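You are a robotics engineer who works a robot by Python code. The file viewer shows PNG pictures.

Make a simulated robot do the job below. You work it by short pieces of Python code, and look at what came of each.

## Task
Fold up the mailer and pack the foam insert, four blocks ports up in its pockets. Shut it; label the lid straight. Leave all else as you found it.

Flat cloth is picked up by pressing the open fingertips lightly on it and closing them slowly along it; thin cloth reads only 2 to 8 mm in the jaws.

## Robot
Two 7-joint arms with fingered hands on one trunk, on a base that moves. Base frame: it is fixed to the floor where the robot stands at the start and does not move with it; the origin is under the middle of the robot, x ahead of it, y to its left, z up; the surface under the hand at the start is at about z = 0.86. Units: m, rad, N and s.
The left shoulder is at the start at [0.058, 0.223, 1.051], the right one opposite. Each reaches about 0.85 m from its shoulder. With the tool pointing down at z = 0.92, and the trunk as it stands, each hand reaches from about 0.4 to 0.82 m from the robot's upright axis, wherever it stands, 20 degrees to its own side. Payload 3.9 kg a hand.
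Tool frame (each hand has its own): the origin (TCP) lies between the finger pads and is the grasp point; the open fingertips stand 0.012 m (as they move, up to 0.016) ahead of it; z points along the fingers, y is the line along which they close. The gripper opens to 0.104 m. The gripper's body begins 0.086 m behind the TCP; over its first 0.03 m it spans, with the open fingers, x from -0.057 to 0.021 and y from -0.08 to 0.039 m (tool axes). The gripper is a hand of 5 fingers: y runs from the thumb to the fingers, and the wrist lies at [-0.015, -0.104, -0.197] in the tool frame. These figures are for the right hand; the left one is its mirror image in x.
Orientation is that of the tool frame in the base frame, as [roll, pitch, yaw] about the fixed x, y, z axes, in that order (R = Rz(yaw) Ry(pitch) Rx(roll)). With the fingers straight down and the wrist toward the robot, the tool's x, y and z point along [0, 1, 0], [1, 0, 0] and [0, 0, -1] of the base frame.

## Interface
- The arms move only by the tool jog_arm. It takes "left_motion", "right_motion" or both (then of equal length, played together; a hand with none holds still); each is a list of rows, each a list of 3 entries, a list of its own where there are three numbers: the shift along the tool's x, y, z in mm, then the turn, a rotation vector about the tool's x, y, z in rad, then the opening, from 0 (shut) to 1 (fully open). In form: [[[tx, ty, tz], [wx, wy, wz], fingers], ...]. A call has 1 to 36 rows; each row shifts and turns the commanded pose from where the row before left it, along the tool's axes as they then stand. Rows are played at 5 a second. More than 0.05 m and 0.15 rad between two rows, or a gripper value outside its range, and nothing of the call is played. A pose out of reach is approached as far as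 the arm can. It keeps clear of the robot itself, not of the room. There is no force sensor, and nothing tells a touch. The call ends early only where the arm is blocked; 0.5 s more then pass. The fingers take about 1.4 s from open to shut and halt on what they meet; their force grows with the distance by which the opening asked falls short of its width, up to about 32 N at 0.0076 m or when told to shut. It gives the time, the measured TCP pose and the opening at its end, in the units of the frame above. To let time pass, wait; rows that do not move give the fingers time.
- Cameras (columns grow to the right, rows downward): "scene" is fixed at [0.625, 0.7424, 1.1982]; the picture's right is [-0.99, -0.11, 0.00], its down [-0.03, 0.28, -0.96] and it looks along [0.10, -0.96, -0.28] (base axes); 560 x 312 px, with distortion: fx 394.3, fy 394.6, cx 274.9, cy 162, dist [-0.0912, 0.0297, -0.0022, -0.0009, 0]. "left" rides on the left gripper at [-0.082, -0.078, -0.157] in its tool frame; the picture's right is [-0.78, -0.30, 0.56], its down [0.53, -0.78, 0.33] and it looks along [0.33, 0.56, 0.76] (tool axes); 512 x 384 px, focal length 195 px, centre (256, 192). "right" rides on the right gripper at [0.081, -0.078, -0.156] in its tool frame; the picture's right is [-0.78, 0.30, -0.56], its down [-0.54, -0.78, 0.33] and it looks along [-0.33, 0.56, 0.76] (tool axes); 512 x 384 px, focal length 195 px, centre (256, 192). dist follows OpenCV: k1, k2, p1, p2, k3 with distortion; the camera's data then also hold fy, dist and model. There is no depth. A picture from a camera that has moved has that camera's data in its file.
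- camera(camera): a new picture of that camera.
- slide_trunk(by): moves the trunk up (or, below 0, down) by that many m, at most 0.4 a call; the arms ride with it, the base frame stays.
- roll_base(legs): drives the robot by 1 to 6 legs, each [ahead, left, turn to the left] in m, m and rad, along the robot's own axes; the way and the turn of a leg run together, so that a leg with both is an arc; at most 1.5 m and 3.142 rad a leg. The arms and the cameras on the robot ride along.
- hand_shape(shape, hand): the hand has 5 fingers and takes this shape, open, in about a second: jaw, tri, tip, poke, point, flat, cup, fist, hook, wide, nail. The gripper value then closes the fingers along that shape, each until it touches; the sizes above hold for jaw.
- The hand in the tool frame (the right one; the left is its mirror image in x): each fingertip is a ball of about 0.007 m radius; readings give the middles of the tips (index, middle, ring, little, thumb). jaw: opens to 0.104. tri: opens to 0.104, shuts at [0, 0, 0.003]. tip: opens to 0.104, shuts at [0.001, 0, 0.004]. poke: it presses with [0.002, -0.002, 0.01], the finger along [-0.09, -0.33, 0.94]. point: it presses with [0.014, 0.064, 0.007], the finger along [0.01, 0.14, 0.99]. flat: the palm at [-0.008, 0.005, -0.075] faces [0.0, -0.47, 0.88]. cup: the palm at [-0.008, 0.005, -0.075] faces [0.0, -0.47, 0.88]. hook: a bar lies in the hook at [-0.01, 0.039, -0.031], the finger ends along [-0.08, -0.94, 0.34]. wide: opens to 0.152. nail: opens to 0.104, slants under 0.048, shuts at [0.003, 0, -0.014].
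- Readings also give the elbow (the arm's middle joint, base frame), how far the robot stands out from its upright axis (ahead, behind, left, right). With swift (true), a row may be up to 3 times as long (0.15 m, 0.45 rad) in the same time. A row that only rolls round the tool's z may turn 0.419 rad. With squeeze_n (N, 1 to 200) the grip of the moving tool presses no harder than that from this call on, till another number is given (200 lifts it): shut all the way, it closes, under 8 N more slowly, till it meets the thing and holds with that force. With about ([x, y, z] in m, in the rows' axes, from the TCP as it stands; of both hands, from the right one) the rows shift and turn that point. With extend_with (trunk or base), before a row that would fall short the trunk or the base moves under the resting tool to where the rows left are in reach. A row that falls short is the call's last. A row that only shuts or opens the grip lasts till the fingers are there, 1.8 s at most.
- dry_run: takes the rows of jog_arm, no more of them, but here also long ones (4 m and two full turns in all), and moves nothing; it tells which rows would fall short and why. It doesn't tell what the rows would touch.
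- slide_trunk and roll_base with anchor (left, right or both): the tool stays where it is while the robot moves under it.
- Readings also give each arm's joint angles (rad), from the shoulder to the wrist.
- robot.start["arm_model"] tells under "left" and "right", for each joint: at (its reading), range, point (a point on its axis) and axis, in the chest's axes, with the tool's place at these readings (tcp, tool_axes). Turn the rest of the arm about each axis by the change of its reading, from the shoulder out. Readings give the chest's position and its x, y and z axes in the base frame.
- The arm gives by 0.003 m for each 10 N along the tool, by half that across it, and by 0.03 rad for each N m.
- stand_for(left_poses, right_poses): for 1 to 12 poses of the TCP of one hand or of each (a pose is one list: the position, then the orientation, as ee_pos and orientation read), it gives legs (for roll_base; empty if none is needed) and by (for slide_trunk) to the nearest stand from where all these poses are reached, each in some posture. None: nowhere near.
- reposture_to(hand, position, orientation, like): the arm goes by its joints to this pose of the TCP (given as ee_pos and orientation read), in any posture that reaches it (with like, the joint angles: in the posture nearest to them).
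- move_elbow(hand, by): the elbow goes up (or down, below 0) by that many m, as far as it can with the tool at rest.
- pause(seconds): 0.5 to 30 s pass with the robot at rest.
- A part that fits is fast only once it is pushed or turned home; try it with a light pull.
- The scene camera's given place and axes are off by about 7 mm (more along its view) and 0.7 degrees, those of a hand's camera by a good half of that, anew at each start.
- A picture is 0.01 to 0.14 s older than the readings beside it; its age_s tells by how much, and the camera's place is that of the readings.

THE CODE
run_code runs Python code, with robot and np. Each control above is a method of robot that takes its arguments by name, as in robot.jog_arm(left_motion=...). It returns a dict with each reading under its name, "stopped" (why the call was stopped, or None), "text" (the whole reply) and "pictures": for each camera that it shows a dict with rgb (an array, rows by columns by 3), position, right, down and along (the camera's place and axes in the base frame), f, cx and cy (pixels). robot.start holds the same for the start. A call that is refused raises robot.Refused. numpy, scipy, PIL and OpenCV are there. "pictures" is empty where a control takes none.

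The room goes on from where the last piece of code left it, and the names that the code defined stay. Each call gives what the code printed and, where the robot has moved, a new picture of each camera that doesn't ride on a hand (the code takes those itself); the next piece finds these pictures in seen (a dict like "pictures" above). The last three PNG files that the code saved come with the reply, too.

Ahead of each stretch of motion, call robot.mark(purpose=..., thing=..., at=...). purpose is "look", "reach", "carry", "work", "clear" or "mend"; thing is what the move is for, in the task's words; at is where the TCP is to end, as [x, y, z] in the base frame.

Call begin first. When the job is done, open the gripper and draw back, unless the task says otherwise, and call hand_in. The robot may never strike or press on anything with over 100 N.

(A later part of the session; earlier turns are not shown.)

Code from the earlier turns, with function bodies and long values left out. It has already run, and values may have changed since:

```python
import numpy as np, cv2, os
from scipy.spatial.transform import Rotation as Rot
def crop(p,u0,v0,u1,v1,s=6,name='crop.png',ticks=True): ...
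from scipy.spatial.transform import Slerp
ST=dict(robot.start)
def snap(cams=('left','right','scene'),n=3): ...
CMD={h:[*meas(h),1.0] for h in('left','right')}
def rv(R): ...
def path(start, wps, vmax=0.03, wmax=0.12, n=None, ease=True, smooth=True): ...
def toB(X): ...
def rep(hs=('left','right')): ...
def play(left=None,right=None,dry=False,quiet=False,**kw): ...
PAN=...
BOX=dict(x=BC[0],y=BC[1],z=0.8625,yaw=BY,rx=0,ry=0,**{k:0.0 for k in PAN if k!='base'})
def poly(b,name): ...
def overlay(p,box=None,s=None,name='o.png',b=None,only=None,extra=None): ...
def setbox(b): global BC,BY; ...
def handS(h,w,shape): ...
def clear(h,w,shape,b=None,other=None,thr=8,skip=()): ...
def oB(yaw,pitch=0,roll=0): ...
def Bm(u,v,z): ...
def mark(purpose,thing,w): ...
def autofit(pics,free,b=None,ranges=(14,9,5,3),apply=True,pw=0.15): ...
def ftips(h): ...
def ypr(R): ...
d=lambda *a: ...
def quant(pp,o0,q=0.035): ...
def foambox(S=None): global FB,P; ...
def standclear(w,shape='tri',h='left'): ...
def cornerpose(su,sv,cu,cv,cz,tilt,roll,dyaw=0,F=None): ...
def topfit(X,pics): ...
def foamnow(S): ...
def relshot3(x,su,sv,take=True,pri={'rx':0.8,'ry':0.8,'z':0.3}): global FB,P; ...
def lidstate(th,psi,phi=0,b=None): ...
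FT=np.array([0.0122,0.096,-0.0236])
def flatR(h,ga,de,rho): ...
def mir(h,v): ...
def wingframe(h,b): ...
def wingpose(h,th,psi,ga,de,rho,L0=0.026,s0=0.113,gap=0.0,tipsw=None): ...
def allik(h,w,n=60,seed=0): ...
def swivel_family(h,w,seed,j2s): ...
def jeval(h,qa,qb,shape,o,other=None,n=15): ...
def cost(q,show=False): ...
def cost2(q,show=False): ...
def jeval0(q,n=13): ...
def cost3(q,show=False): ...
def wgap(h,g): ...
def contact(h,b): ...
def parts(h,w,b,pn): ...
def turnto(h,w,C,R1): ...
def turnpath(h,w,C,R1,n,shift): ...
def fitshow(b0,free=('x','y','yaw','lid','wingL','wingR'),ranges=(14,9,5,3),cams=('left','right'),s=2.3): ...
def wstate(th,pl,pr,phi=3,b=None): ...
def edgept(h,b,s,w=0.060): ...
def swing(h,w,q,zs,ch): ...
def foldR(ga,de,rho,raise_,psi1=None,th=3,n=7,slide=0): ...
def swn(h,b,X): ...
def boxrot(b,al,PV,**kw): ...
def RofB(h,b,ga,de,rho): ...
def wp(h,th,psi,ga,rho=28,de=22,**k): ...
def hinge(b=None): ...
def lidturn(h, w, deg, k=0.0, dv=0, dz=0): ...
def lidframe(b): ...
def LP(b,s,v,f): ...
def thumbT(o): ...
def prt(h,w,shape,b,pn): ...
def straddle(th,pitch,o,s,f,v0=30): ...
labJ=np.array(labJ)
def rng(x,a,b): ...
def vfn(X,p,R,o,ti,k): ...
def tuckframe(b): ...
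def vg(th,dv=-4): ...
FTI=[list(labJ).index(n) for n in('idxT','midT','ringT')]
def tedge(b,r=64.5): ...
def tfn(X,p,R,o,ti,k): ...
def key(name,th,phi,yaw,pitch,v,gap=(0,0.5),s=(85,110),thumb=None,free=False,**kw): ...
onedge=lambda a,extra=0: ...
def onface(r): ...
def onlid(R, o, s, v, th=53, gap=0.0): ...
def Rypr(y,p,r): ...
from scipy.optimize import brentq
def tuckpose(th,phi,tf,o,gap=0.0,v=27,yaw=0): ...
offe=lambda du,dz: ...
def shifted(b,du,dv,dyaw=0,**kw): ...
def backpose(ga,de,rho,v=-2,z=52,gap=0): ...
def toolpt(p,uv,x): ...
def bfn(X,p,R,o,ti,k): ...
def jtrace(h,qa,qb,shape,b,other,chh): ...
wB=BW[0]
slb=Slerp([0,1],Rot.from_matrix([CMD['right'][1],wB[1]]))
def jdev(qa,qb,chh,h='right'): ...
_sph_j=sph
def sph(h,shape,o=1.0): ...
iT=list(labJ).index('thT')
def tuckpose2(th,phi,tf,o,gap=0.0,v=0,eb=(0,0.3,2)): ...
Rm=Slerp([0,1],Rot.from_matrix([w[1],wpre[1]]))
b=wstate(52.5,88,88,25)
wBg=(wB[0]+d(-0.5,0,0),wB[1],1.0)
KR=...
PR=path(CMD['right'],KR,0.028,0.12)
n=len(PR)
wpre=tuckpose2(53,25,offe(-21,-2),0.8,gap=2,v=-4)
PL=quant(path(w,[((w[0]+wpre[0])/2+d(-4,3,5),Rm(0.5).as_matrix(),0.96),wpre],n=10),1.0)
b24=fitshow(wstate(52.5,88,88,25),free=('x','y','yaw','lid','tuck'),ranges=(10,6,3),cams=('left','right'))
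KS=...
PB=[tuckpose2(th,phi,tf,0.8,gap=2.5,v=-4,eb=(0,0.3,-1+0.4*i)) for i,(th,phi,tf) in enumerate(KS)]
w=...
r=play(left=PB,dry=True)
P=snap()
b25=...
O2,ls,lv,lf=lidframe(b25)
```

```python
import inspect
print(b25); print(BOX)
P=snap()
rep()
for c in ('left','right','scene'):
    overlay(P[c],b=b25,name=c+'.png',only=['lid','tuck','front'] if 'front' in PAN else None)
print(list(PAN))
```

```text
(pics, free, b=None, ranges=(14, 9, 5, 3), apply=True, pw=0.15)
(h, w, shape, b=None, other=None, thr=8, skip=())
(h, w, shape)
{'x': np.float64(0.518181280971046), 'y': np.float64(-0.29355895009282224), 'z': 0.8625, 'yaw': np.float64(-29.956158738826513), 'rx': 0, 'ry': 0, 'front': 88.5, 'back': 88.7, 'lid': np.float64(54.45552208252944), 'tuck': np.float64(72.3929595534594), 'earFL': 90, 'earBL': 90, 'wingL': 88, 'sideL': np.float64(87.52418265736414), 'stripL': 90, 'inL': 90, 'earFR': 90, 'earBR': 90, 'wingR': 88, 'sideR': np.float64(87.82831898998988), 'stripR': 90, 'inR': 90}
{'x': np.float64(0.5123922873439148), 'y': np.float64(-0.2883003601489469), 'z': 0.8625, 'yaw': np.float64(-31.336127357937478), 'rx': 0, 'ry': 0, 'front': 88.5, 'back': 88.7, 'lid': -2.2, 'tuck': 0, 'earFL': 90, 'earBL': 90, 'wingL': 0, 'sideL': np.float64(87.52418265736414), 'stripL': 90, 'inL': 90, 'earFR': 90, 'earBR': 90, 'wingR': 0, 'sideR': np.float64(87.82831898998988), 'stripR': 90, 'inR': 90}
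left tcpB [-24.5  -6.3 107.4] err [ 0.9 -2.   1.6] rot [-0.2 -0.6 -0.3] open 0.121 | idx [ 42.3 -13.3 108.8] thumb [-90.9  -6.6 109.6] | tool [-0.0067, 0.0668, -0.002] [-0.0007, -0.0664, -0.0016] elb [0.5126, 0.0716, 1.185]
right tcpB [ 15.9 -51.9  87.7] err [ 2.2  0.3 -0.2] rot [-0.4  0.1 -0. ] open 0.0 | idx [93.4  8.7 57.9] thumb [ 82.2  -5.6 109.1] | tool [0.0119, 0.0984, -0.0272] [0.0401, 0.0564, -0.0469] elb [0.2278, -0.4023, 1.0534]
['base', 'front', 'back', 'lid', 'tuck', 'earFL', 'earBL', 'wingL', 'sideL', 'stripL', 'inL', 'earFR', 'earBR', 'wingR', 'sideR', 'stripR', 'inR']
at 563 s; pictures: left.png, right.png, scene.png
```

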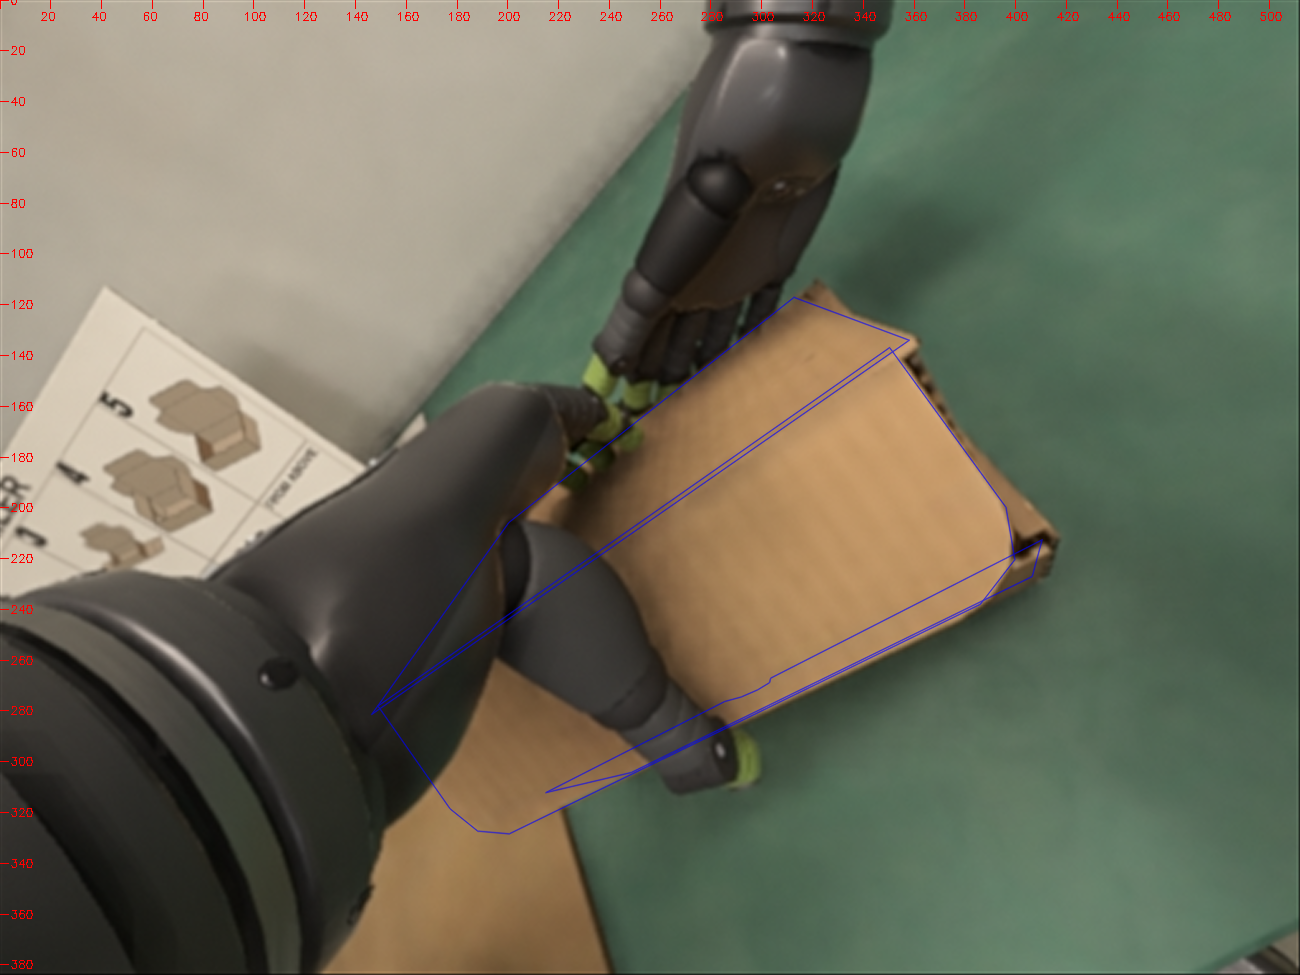

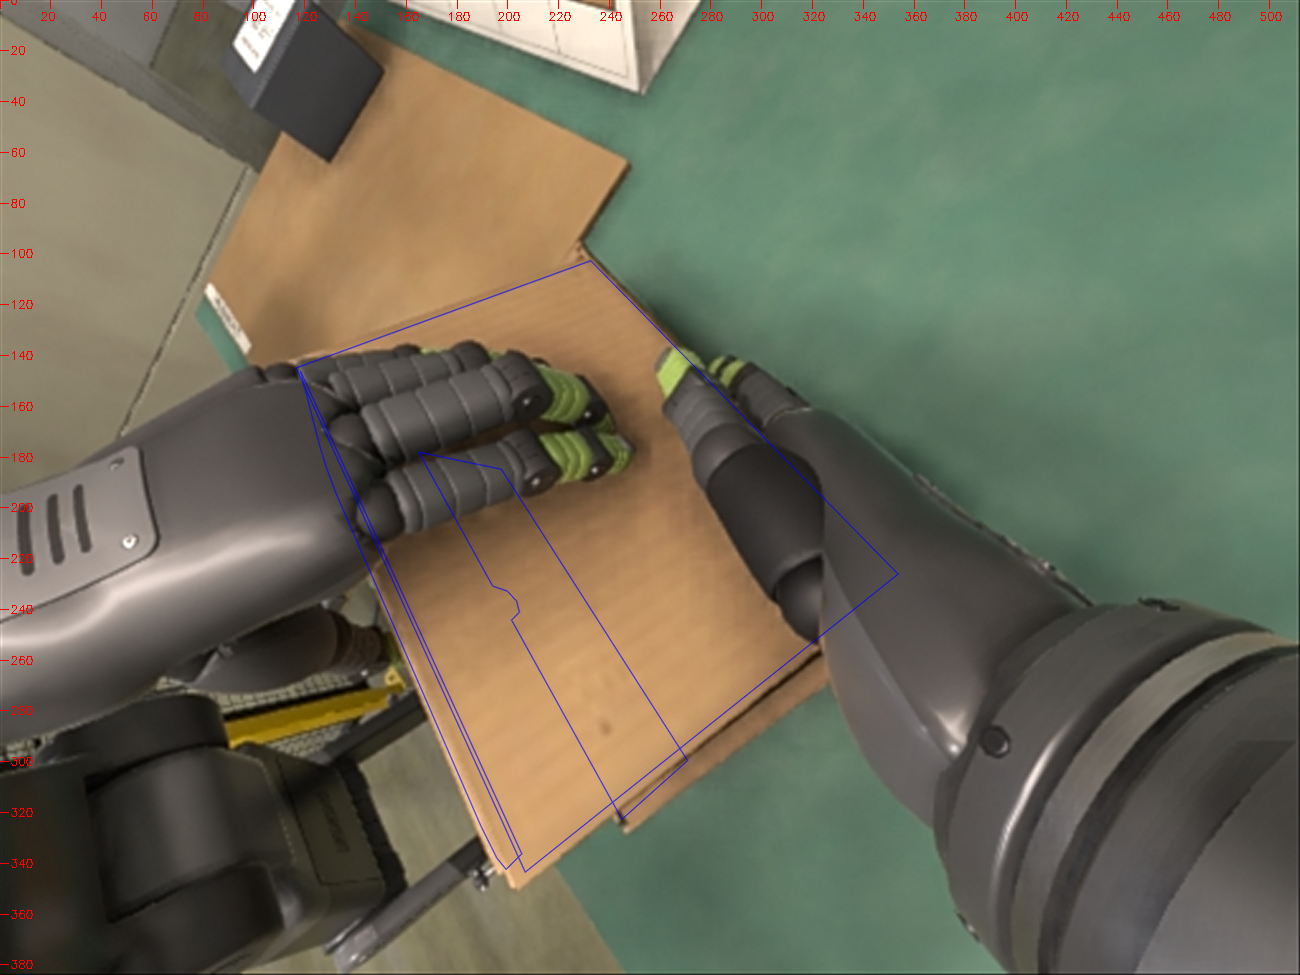

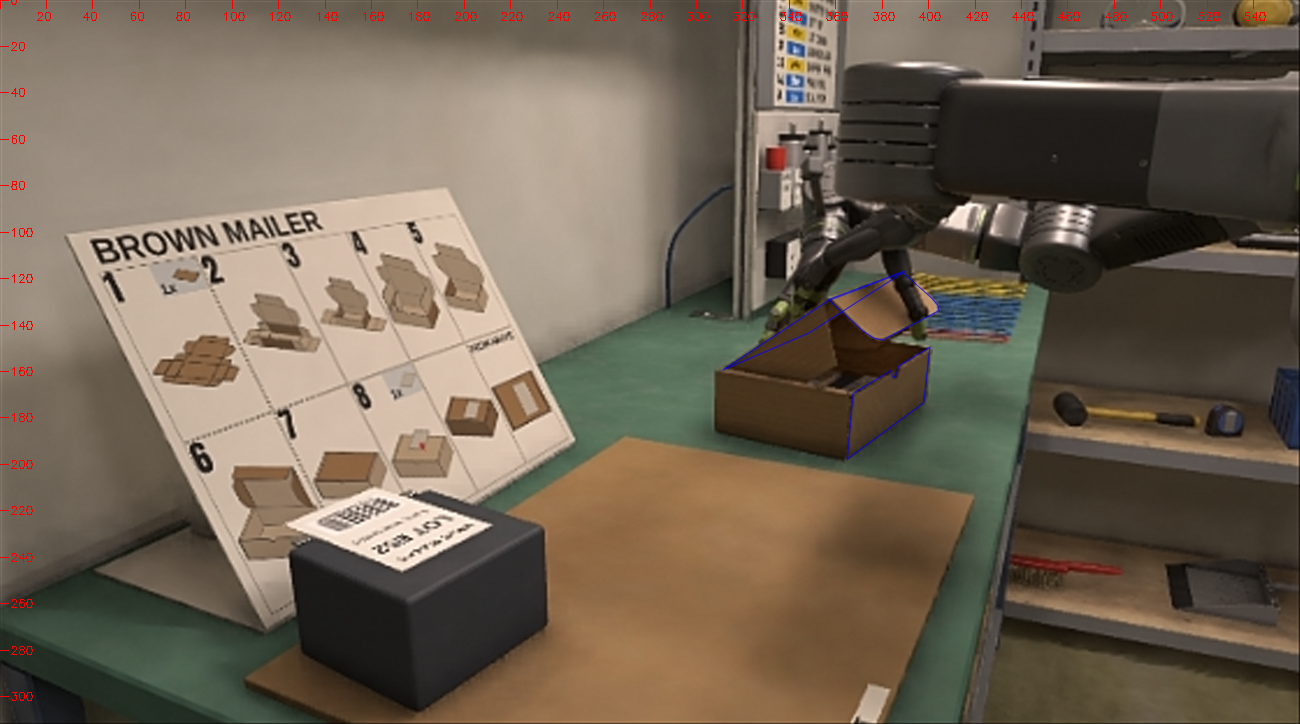

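```python
setbox(b25)
rep()
from PIL import Image, ImageDraw
def sideview(items,name='sv.png',S=3.2,u0=-150,u1=130,z0=40,z1=230):
    # items: list of (pose,shape,b,title)
    W=int((u1-u0)*S);H=int((z1-z0)*S); ims=[]
    for w,shape,b,t in items:
        im=Image.new('RGB',(W,H),'white'); D=ImageDraw.Draw(im)
        f=lambda X:(((toB(X)*1000)[...,0]-u0)*S,(z1-(toB(X)*1000)[...,2])*S)
        for g in range(u0,u1,10): D.line([((g-u0)*S,0),((g-u0)*S,H)],fill=(235,235,235)); 
        for g in range(z0,z1,10): D.line([(0,(z1-g)*S),(W,(z1-g)*S)],fill=(235,235,235))
        for k in('front','back','lid','tuck'):
            x,y=f(poly(b,k)); D.line(list(zip(np.r_[x,x[0]],np.r_[y,y[0]])),fill=(160,90,20),width=int(2.5*S))
        X,r,lab=handS('left',w,shape)
        for x_,r_,l in zip(X,r,lab):
            x,y=f(x_); rr=r_*1000*S
            D.ellipse([x-rr,y-rr,x+rr,y+rr],outline=(0,150,0) if l.startswith('th') else (0,0,200) if not l.startswith('palm') else (120,120,120))
        if 'right' in CMD:
            X,r,lab=handS('right',CMD['right'],'flat')
            for x_,r_,l in zip(X,r,lab):
                x,y=f(x_); rr=r_*1000*S
                D.ellipse([x-rr,y-rr,x+rr,y+rr],outline=(220,120,120))
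        D.text((5,5),t,fill=(0,0,0)); ims.append(np.array(im))
    if len(ims)%2: ims.append(np.full_like(ims[0],255))
    out=np.vstack([np.hstack(ims[i:i+2]) for i in range(0,len(ims),2)]); Image.fromarray(out).save(name)
for o in (1,0.9,0.8,0.7,0.6,0.5,0.4):
    C=sph('left','wide',o)[0]; print(o,(C[iT]*1000).round(1),(C[FTI[0]]*1000).round(1))
its=[(tuple(CMD['left']),'wide',b25,'now')]
for th,phi,tf,o in ((54,88,offe(-6,-8),0.72),(55,100,onface(62),0.66),(56,107,onface(58),0.62),(63,108,onface(43),0.6),(69,103,onface(34),0.6)):
    w=tuckpose2(th,phi,tf,o,v=-5); b=wstate(th,88,88,phi)
    C=sph('left','wide',o)[0]
    print(th,phi,'tcp',(toB(w[0])*1000).round(1),'pitch',np.round(ypr(w[1]),1),'thumb',(toB(w[0]+w[1]@C[iT])*1000).round(1),'idx',(toB(w[0]+w[1]@C[FTI[0]])*1000).round(1),'edge',(toB(tedge(b,62))*1000).round(1),prt('left',w,'wide',b,'tuck'),prt('left',w,'wide',b,'lid'))
    its.append((w,'wide',b,f'{th} {phi}'))
sideview(its,S=2.3)
```

```text
left tcpB [-32.3  -4.  107.4] err [ 0.8 -2.   1.6] rot [-0.2 -0.6 -0.3] open 0.121 | idx [ 34.3 -12.6 108.8] thumb [-98.7  -2.8 109.6] | tool [-0.0067, 0.0668, -0.002] [-0.0007, -0.0664, -0.0016] elb [0.5126, 0.0716, 1.185]
right tcpB [  7.  -50.6  87.7] err [ 2.2  0.2 -0.2] rot [-0.4  0.1 -0. ] open 0.0 | idx [86.   8.1 57.9] thumb [ 74.4  -5.9 109.1] | tool [0.0119, 0.0984, -0.0272] [0.0401, 0.0564, -0.0469] elb [0.2278, -0.4023, 1.0534]
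1 [ -0.  -83.8 -14.9] [ -6.   82.  -14.5]
0.9 [ -0.  -76.3  -7.3] [-6.  74.7 -6.7]
0.8 [ -0.  -68.7  -1.7] [-6.  67.4 -0.8]
0.7 [ -0.  -61.2   2.1] [-6.  60.2  3.1]
0.6 [ -0.  -53.6   2.5] [-6.  52.6  3.5]
0.5 [ -0.  -46.    2.5] [-6.  45.   3.5]
0.4 [ -0.  -38.4   2.5] [-6.  37.4  3.5]
54 88 tcp [-25.7  -5.3 104.8] pitch [-0.   4.8  0. ] thumb [-88.   -5.3  98. ] idx [ 35.9 -11.3 107.5] edge [-82.   0. 108.] {'idx': 37, 'mid': 37, 'ring': 33, 'lit': 31, 'th': -6, 'palm': 26} {'idx': -1, 'mid': -2, 'ring': 2, 'lit': 14, 'th': 24, 'palm': 26}
55 100 tcp [-21.1  -5.3 105.9] pitch [-0.   3.7  0. ] thumb [-79.   -5.3  99.7] idx [ 36.2 -11.3 106.1] edge [-71.7  -0.   98.3] {'idx': 44, 'mid': 44, 'ring': 41, 'lit': 38, 'th': -1, 'palm': 32} {'idx': -1, 'mid': -2, 'ring': 2, 'lit': 15, 'th': 18, 'palm': 31}
56 107 tcp [-16.9  -5.3 103.6] pitch [-0.   4.2  0. ] thumb [-71.7  -5.3  97.1] idx [ 37.3 -11.3 104.1] edge [-65.2  -0.   92.9] {'idx': 48, 'mid': 48, 'ring': 44, 'lit': 41, 'th': -1, 'palm': 33} {'idx': -1, 'mid': -2, 'ring': 2, 'lit': 15, 'th': 12, 'palm': 32}
63 108 tcp [-17.6  -5.3  98.5] pitch [-0.   3.1  0. ] thumb [-71.   -5.3  93.1] idx [ 35.1 -11.3  97.9] edge [-66.1  -0.   75.1] {'idx': 62, 'mid': 62, 'ring': 58, 'lit': 56, 'th': -1, 'palm': 46} {'idx': -1, 'mid': -2, 'ring': 2, 'lit': 17, 'th': 3, 'palm': 45}
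69 103 tcp [-22.1  -5.3  93.6] pitch [-0.  4.  0.] thumb [-75.4  -5.3  87.4] idx [ 30.6 -11.3  93.8] edge [-71.4   0.   60.6] {'idx': 69, 'mid': 69, 'ring': 65, 'lit': 63, 'th': -1, 'palm': 55} {'idx': -1, 'mid': -2, 'ring': 2, 'lit': 18, 'th': 3, 'palm': 54}
at 563 s; pictures: sv.png
```

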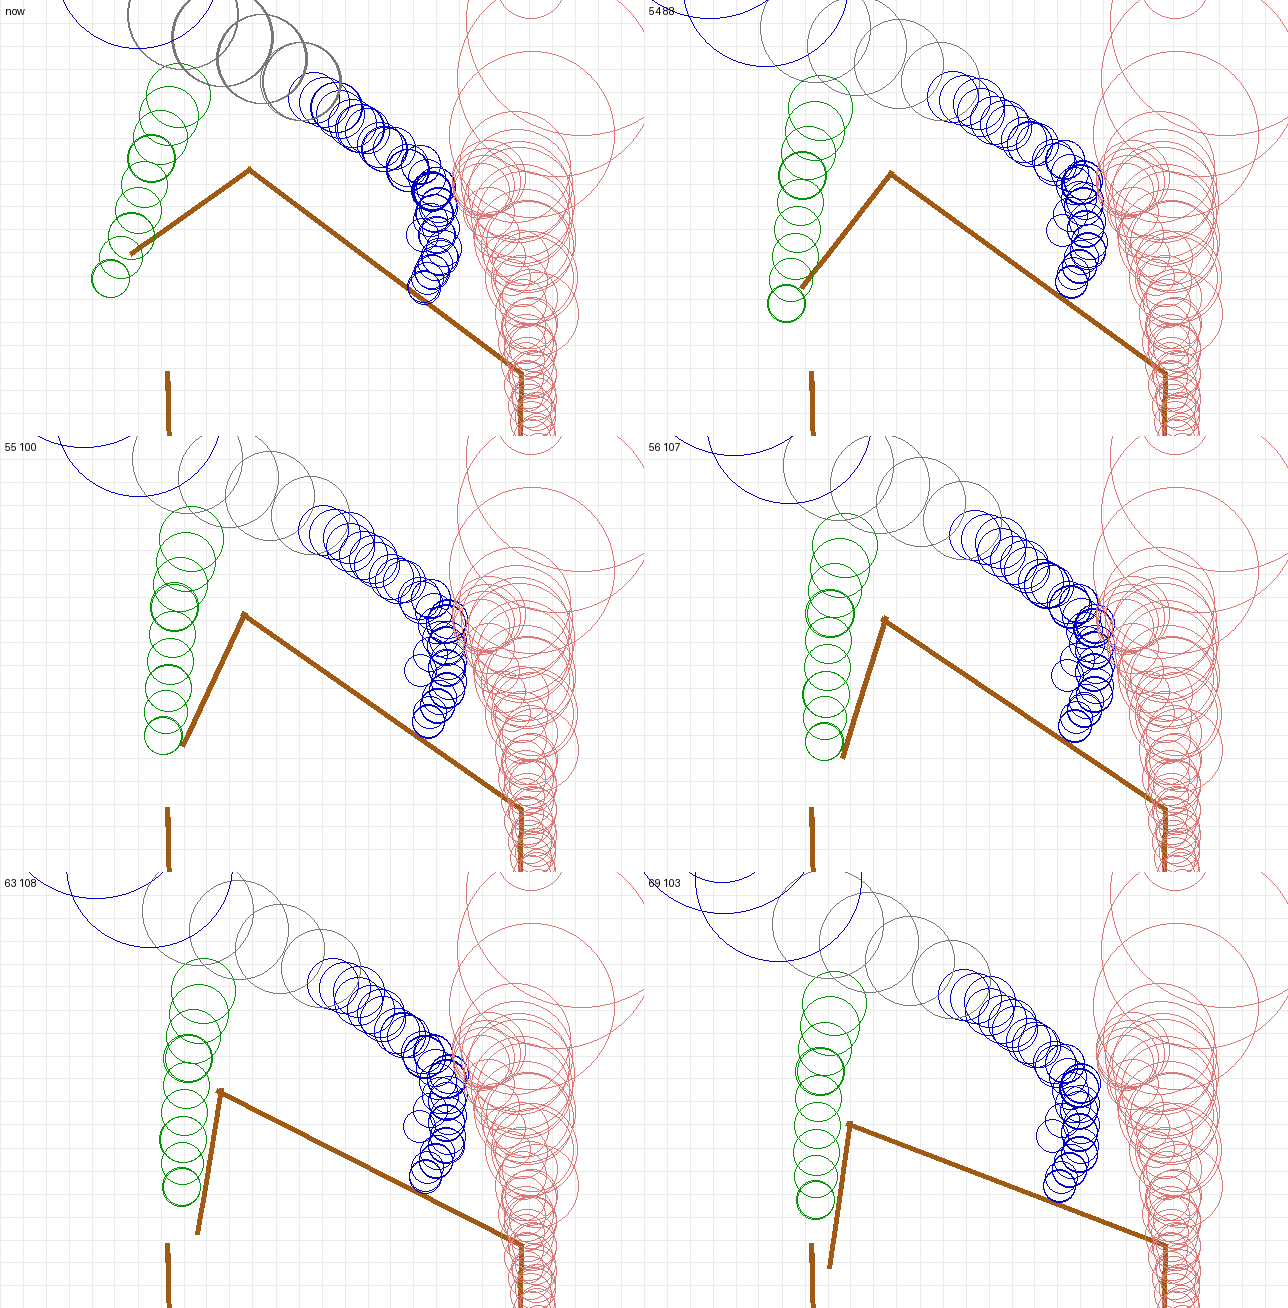

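```python
its=[];W=[]
for th,phi,tf,o,gap in ((54,88,offe(-5,-9),0.68,2),(54,100,offe(-7,-2),0.57,1.5),(54,108,onface(54),0.5,1),(60,109,onface(47),0.47,0),(67,106,onface(40),0.46,0),(70,103,onface(34),0.47,0)):
    w=tuckpose2(th,phi,tf,o,gap=gap,v=-3); b=wstate(th,88,88,phi)
    C=sph('left','wide',o)[0]
    print(th,phi,'tcp',(toB(w[0])*1000).round(1),'pitch',np.round(ypr(w[1]),1),'thumb',(toB(w[0]+w[1]@C[iT])*1000).round(1),'idx',(toB(w[0]+w[1]@C[FTI[0]])*1000).round(1),'edge',(toB(tedge(b,62))*1000).round(1),prt('left',w,'wide',b,'tuck'),prt('left',w,'wide',b,'lid'))
    its.append((w,'wide',b,f'{th} {phi}')); W.append(w)
sideview(its,S=2.3)
print((toB(CMD['left'][0])*1000).round(1),ypr(CMD['left'][1]))
pp=quant(path(CMD['left'],W,vmax=0.004,wmax=0.04),CMD['left'][2])
play(left=pp,dry=True);
```

```text
54 88 tcp [-28.4  -3.3 108.7] pitch [-0.   8.8  0. ] thumb [-87.   -3.3  97. ] idx [ 30.1  -9.3 114.2] edge [-82.   0. 108.] {'idx': 34, 'mid': 34, 'ring': 31, 'lit': 29, 'th': -6, 'palm': 27} {'idx': 1, 'mid': 0, 'ring': 4, 'lit': 15, 'th': 30, 'palm': 26}
54 100 tcp [-29.   -3.3 111.7] pitch [-0.  13.9  0. ] thumb [-78.2  -3.3  96.9] idx [ 20.7  -9.3 120.3] edge [-71.2   0.  100.9] {'idx': 33, 'mid': 33, 'ring': 31, 'lit': 29, 'th': -2, 'palm': 28} {'idx': 0, 'mid': 0, 'ring': 3, 'lit': 13, 'th': 32, 'palm': 27}
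54 108 tcp [-23.3  -3.3 115.4] pitch [-0.   9.2  0. ] thumb [-68.4  -3.3 105.6] idx [ 21.6  -9.3 119.1] edge [-63.2   0.   97.5] {'idx': 42, 'mid': 42, 'ring': 39, 'lit': 38, 'th': -1, 'palm': 35} {'idx': 0, 'mid': -1, 'ring': 3, 'lit': 14, 'th': 22, 'palm': 34}
60 109 tcp [-27.   -3.3 107.5] pitch [-0.  11.1  0. ] thumb [-69.4  -3.3  96.6] idx [ 15.6  -9.3 112.3] edge [-64.5   0.   82.4] {'idx': 48, 'mid': 48, 'ring': 45, 'lit': 43, 'th': -1, 'palm': 40} {'idx': -1, 'mid': -2, 'ring': 2, 'lit': 14, 'th': 17, 'palm': 39}
67 106 tcp [-32.4  -3.3  98.5] pitch [-0.  13.5  0. ] thumb [-73.6  -3.3  86.1] idx [  9.2  -9.3 104.9] edge [-68.3  -0.   65.3] {'idx': 54, 'mid': 54, 'ring': 51, 'lit': 49, 'th': -1, 'palm': 47} {'idx': -1, 'mid': -2, 'ring': 2, 'lit': 15, 'th': 14, 'palm': 46}
70 103 tcp [-33.3  -3.3  95.7] pitch [-0.  11.2  0. ] thumb [-75.7  -3.3  84.7] idx [  9.3  -9.3 100.5] edge [-71.2  -0.   58. ] {'idx': 60, 'mid': 60, 'ring': 57, 'lit': 56, 'th': -1, 'palm': 53} {'idx': -1, 'mid': -2, 'ring': 2, 'lit': 16, 'th': 11, 'palm': 51}
[-33.1  -2.  105.8] [-1.37996862 -1.11786028  0.        ]
18 rows: ['every row is in reach']
at 563 s; pictures: scene, sv.png
```

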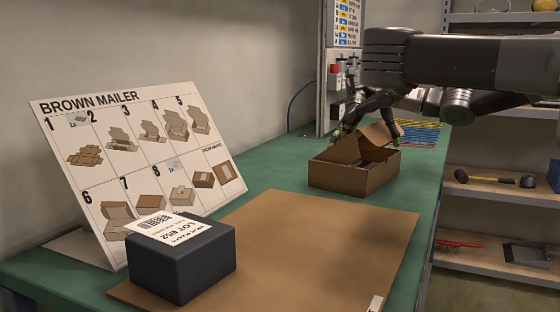

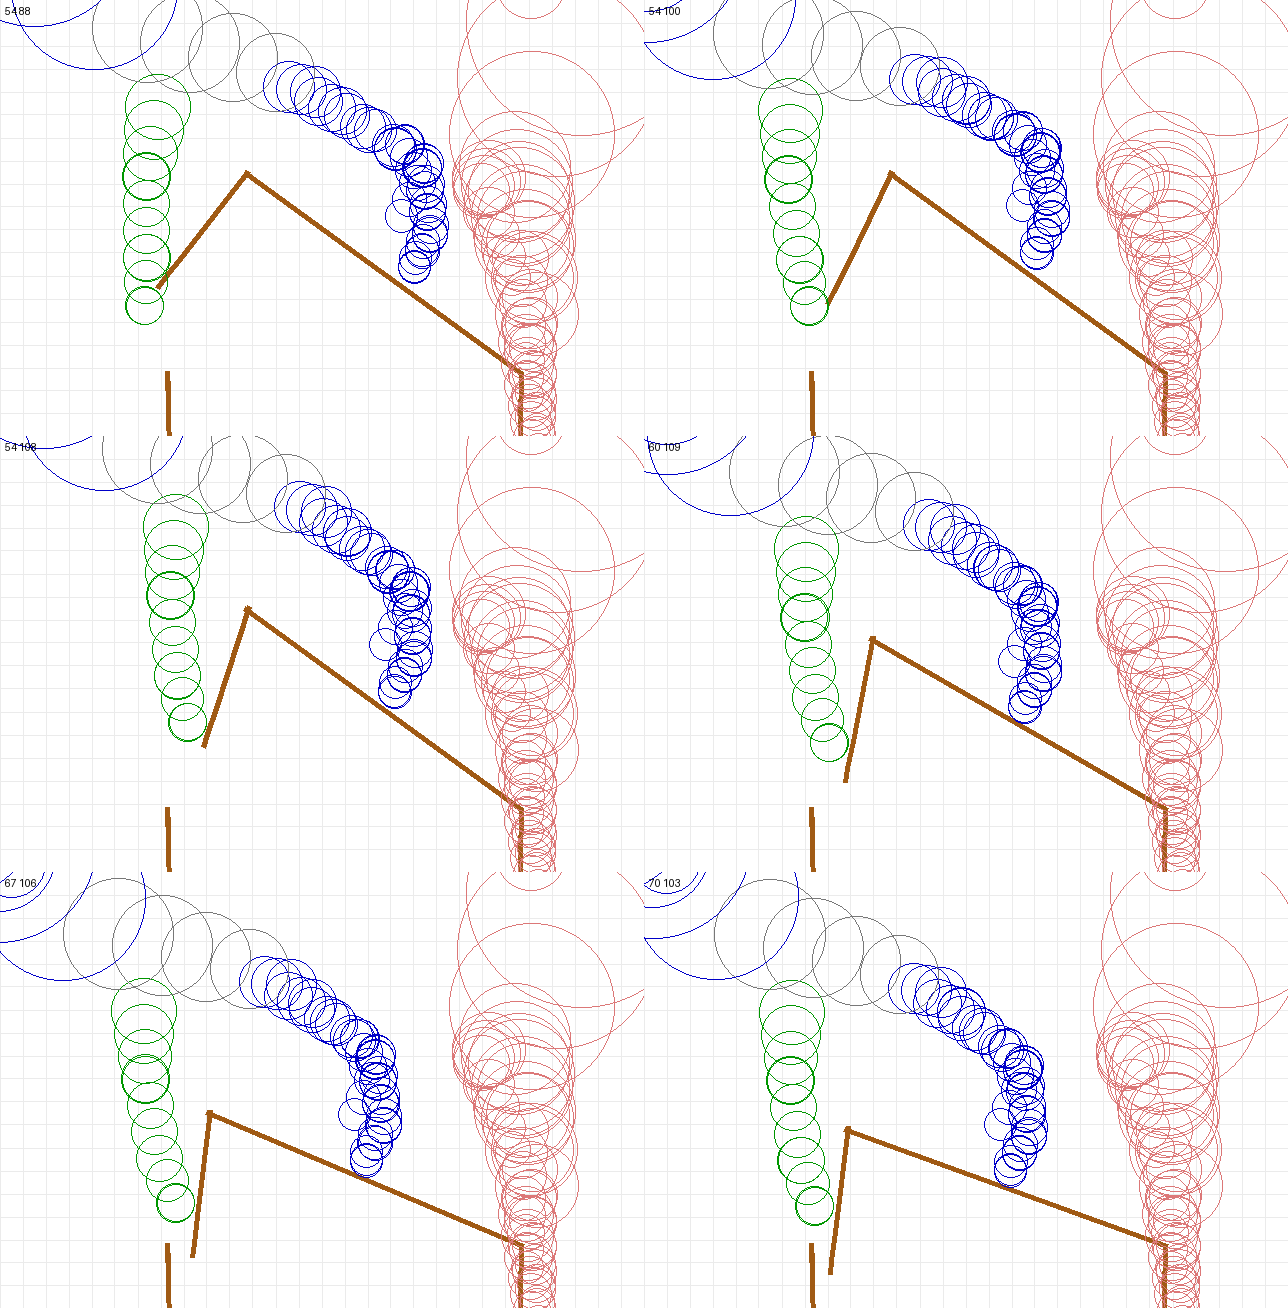

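```python
mark('work','mailer lid tuck',W[1])
pp=quant(path(CMD['left'],W[:2],vmax=0.003,wmax=0.035),CMD['left'][2],q=0.03)
print(len(pp),[round(w[2],3) for w in pp])
play(left=pp); rep(['right'])
P=snap()
b26=fitshow(wstate(54,88,88,100),free=('x','y','yaw','lid','tuck'),ranges=(9,5,3),cams=('left','right','scene'))
overlay(P['scene'],box=(290,90,430,210),b=b26,name='s.png',only=['lid','tuck','front']);
```

```text
10 [0.8, 0.8, 0.753, 0.753, 0.71, 0.71, 0.655, 0.616, 0.57, 0.57]
left tcpB [-26.9  -4.  114.4] err [ 2.1 -0.7  2.7] rot [-0.4 -0.7  0. ] open 0.08 | idx [ 20.1 -10.  122.3] thumb [-64.4  -4.1 100.3] | tool [-0.006, 0.0474, 0.0043] [-0.0001, -0.0399, 0.0041] elb [0.5133, 0.0731, 1.1592]
right tcpB [  4.8 -50.7  86.6] err [-0.   0.1 -1.3] rot [-0.2  0.3  0.2] open 0.0959 | idx [75.6  7.7 56.8] thumb [ 72.   -5.7 107.7] | tool [0.0124, 0.0933, -0.0213] [0.0401, 0.0564, -0.0469] elb [0.2313, -0.3982, 1.0559]
{'x': 0.509, 'y': -0.2882, 'yaw': -29.2, 'lid': 47.4, 'tuck': 106.8} n 325 med 0.59 centre n,e [ 0.5759 -0.1028]
box shift u,v [-10.6   0.1] theta 46.1
at 566 s; pictures: scene, r.png, l.png, s.png
```

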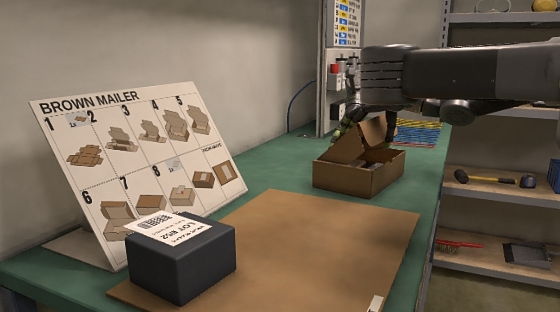

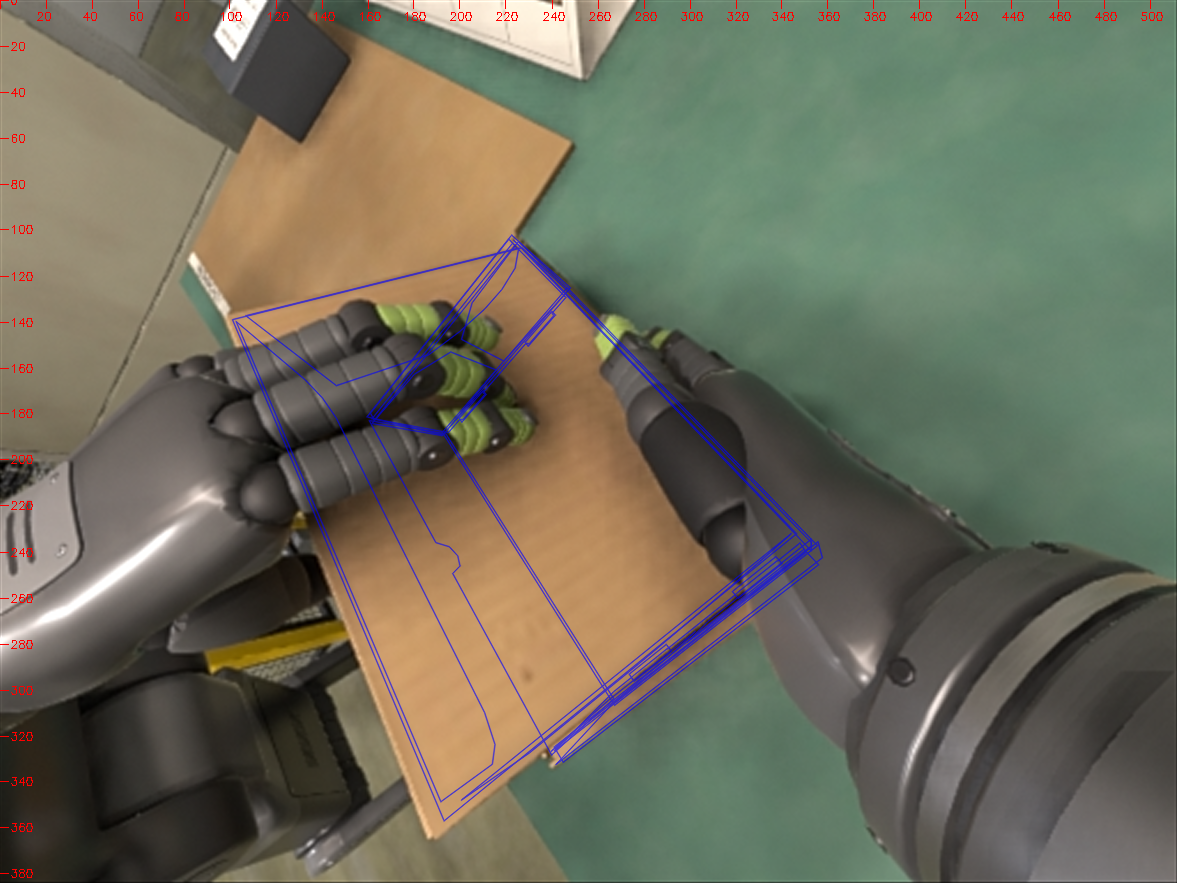

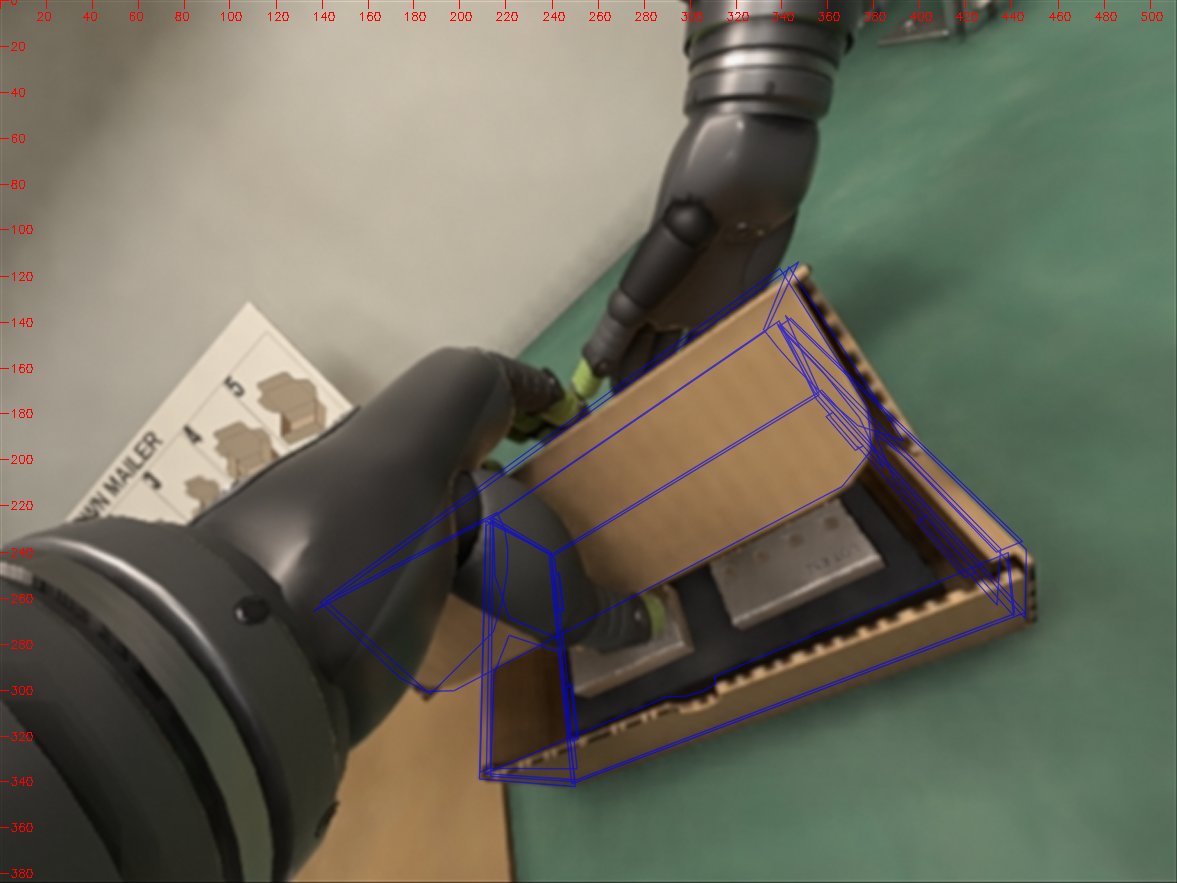

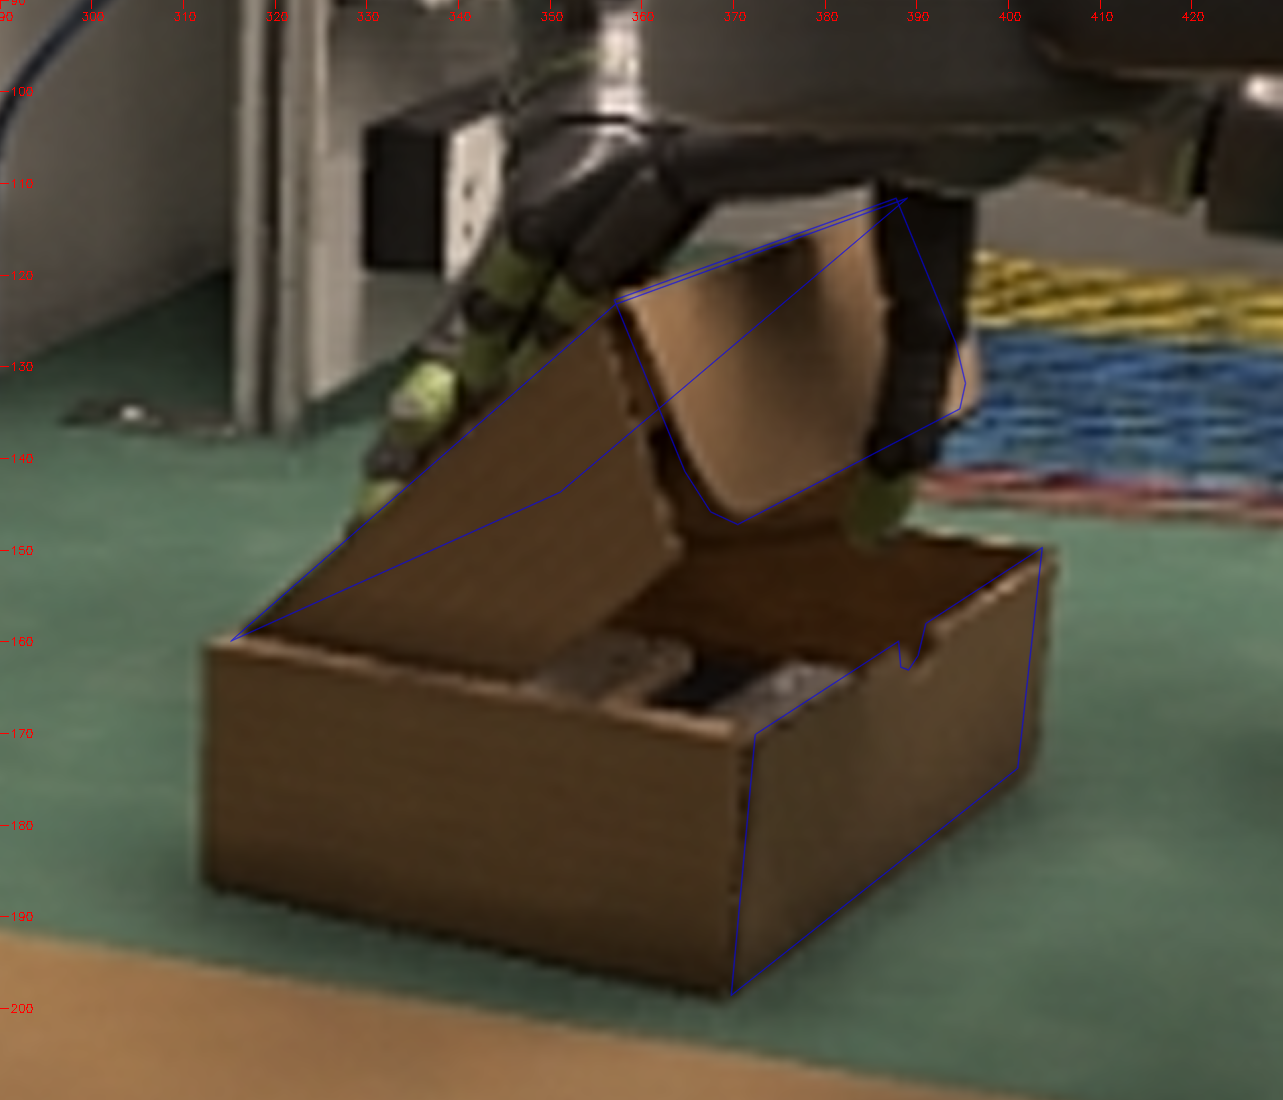

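```python
b26=autofit([P[c] for c in('left','right','scene')],['x','y','yaw','lid','tuck'],b=b26,apply=False,ranges=(5,3,3))
setbox(b26); rep()
for o in (0.57,0.5): 
    C=sph('left','wide',o)[0]; print(o,(C[iT]*1000).round(1),(C[FTI]*1000).round(1))
print(np.array(ST['left_fingertips'])*1000)
O2,ls,lv,lf=lidframe(b26); t=ftips('left'); print('s',((t-O2)@ls*1000).round(1),'f',((t-O2)@lf*1000).round(1)); print('edge',(toB(tedge(b26,62))*1000).round(1))
crop(P['left'],220,200,340,310,10,'lc.png'); crop(P['scene'],360,110,410,165,20,'sc.png');
```

```text
{'x': 0.508, 'y': -0.2878, 'yaw': -29.6, 'lid': 47.2, 'tuck': 107.9} n 307 med 0.43 centre n,e [ 0.5747 -0.1027]
left tcpB [-15.2  -3.8 114.4] err [ 2.1 -0.7  2.7] rot [-0.4 -0.7  0. ] open 0.08 | idx [ 31.7 -10.  122.3] thumb [-52.7  -3.7 100.3] | tool [-0.006, 0.0474, 0.0043] [-0.0001, -0.0399, 0.0041] elb [0.5133, 0.0731, 1.1592]
right tcpB [ 16.2 -50.7  86.6] err [-0.   0.1 -1.3] rot [-0.2  0.3  0.2] open 0.0959 | idx [87.3  7.4 56.8] thumb [ 83.7  -6.1 107.7] | tool [0.0124, 0.0933, -0.0213] [0.0401, 0.0564, -0.0469] elb [0.2313, -0.3982, 1.0559]
0.57 [ -0.  -51.3   2.5] [[-6.  50.3  3.5]
 [11.  50.3  4. ]
 [28.  51.3  0. ]]
0.5 [ -0.  -46.    2.5] [[-6.  45.   3.5]
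 [11.  45.   4. ]
 [28.  46.   0. ]]
[[ -6.   47.4   4.3]
 [ 11.   48.5   4.4]
 [ 26.6  65.7  -3.8]
 [ 43.6  44.9 -13.8]
 [ -0.1 -39.9   4.1]]
s [ 70.9  70.2  68.2  87.5 116.2] f [ -6.5  -7.5 -26.5 -13.9  68. ]
edge [-57.8  -0.  117.3]
at 566 s; pictures: lc.png, sc.png
```

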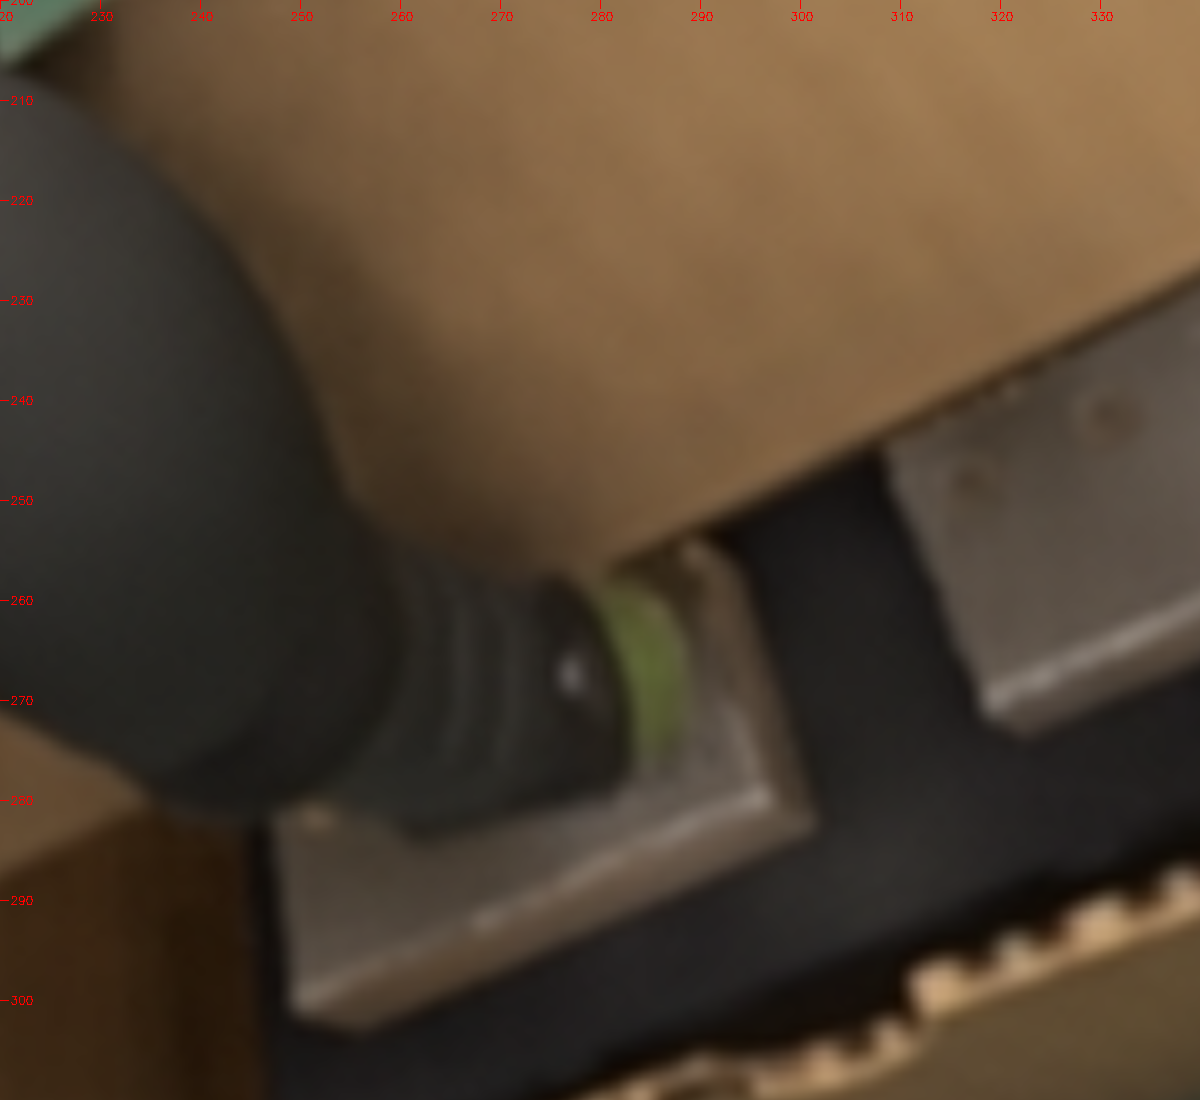

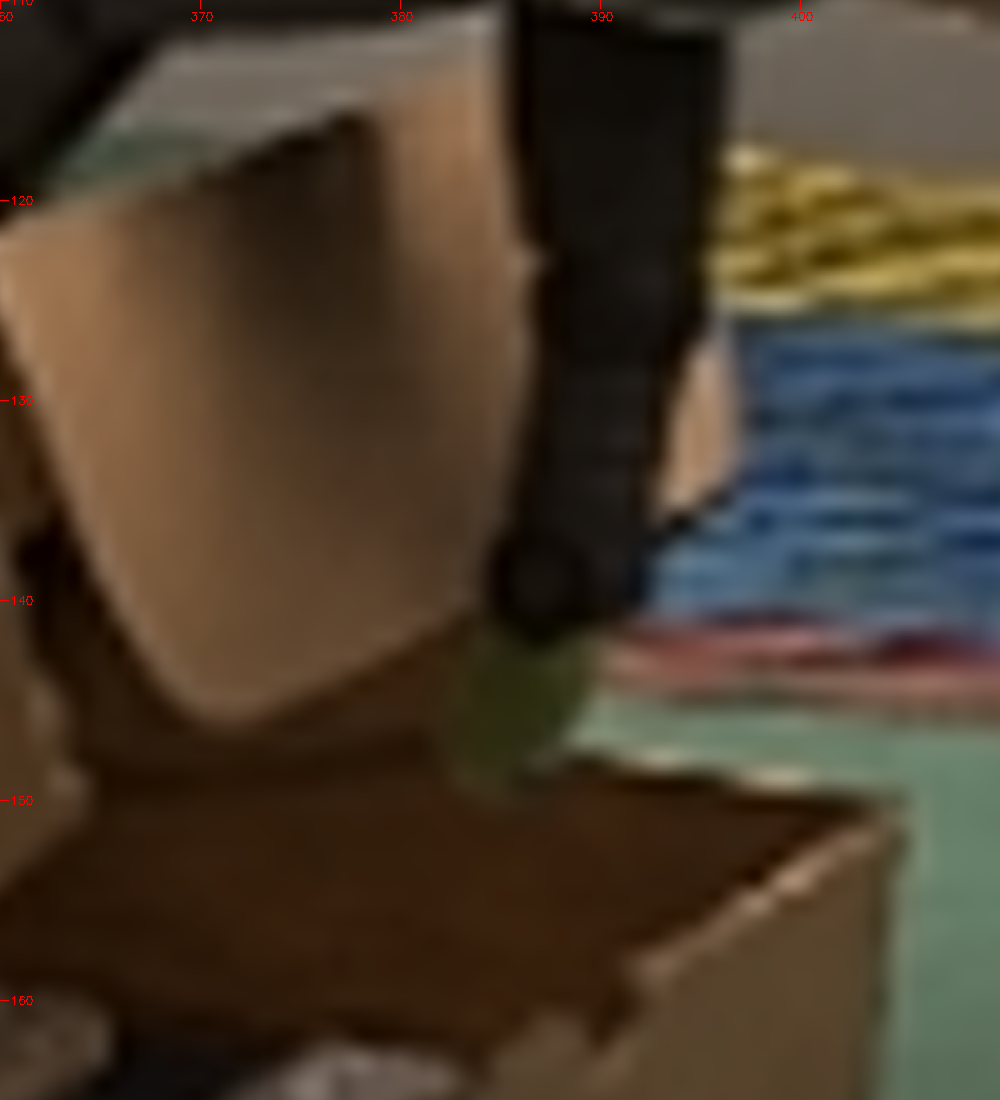

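```python
its=[];W=[]
for th,phi,tf,o,gap in ((49,99,offe(-10,-3),0.61,-0.5),(53,98,onface(46),0.61,-1),(60,108,onface(44),0.61,-1),(68,106,onface(36),0.61,-1)):
    w=tuckpose2(th,phi,tf,o,gap=gap,v=-3,eb=(0.5,0,2.5)); b=wstate(th,88,88,phi)
    C=sph('left','wide',o)[0]
    print(th,phi,'tcp',(toB(w[0])*1000).round(1),'pitch',np.round(ypr(w[1]),1),'thumb',(toB(w[0]+w[1]@C[iT])*1000).round(1),'idx',(toB(w[0]+w[1]@C[FTI[0]])*1000).round(1),'edge',(toB(tedge(b,62))*1000).round(1),prt('left',w,'wide',b,'tuck'),prt('left',w,'wide',b,'lid'))
    XL,rL,_=handS('left',w,'wide'); XR,rR,_=handS('right',CMD['right'],'flat')
    print('   hands gap',((np.linalg.norm(XL[:,None]-XR[None],axis=-1)-rL[:,None]-rR[None]).min()*1000).round(1))
    its.append((w,'wide',b,f'{th} {phi}')); W.append(w)
sideview(its,S=2.3)
print((toB(CMD['left'][0])*1000).round(1),ypr(CMD['left'][1]))
pp=path(CMD['left'],W,vmax=0.004,wmax=0.04); pp=[(w[0],w[1],0.61) for w in pp]
play(left=pp,dry=True);
```

```text
49 99 tcp [-25.4  -3.  117.2] pitch [0.  6.2 0. ] thumb [-79.2  -3.  108.9] idx [ 28.   -9.  119.5] edge [-68.7   0.  114.4] {'idx': 31, 'mid': 31, 'ring': 29, 'lit': 27, 'th': 1, 'palm': 25} {'idx': -2, 'mid': -3, 'ring': 1, 'lit': 11, 'th': 31, 'palm': 24}
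   hands gap 29.1
53 98 tcp [-17.9  -3.  116.7] pitch [-0.  -6.1  0. ] thumb [-72.2  -3.  120. ] idx [ 34.8  -9.  107.6] edge [-72.5   0.  104.6] {'idx': 56, 'mid': 56, 'ring': 53, 'lit': 51, 'th': -1, 'palm': 44} {'idx': -3, 'mid': -3, 'ring': 1, 'lit': 15, 'th': 11, 'palm': 43}
   hands gap 17.9
60 108 tcp [-15.7  -3.  101.5] pitch [-0.  -0.4  0. ] thumb [-70.1  -3.   99.4] idx [37.6 -9.  97.7] edge [-65.5  -0.   82.6] {'idx': 62, 'mid': 62, 'ring': 58, 'lit': 55, 'th': 0, 'palm': 45} {'idx': -3, 'mid': -3, 'ring': 1, 'lit': 15, 'th': 3, 'palm': 44}
   hands gap 16.7
68 106 tcp [-19.9  -3.   92.4] pitch [0.  3.1 0. ] thumb [-74.   -3.   86.9] idx [33.6 -9.  91.8] edge [-68.3  -0.   62.7] {'idx': 68, 'mid': 68, 'ring': 64, 'lit': 62, 'th': -1, 'palm': 53} {'idx': -3, 'mid': -4, 'ring': 1, 'lit': 16, 'th': 2, 'palm': 52}
   hands gap 21.3
[-17.3  -3.1 111.7] [-0.30752505 13.88043332  0.        ]
19 rows: ['every row is in reach']
at 566 s; pictures: scene, sv.png
```

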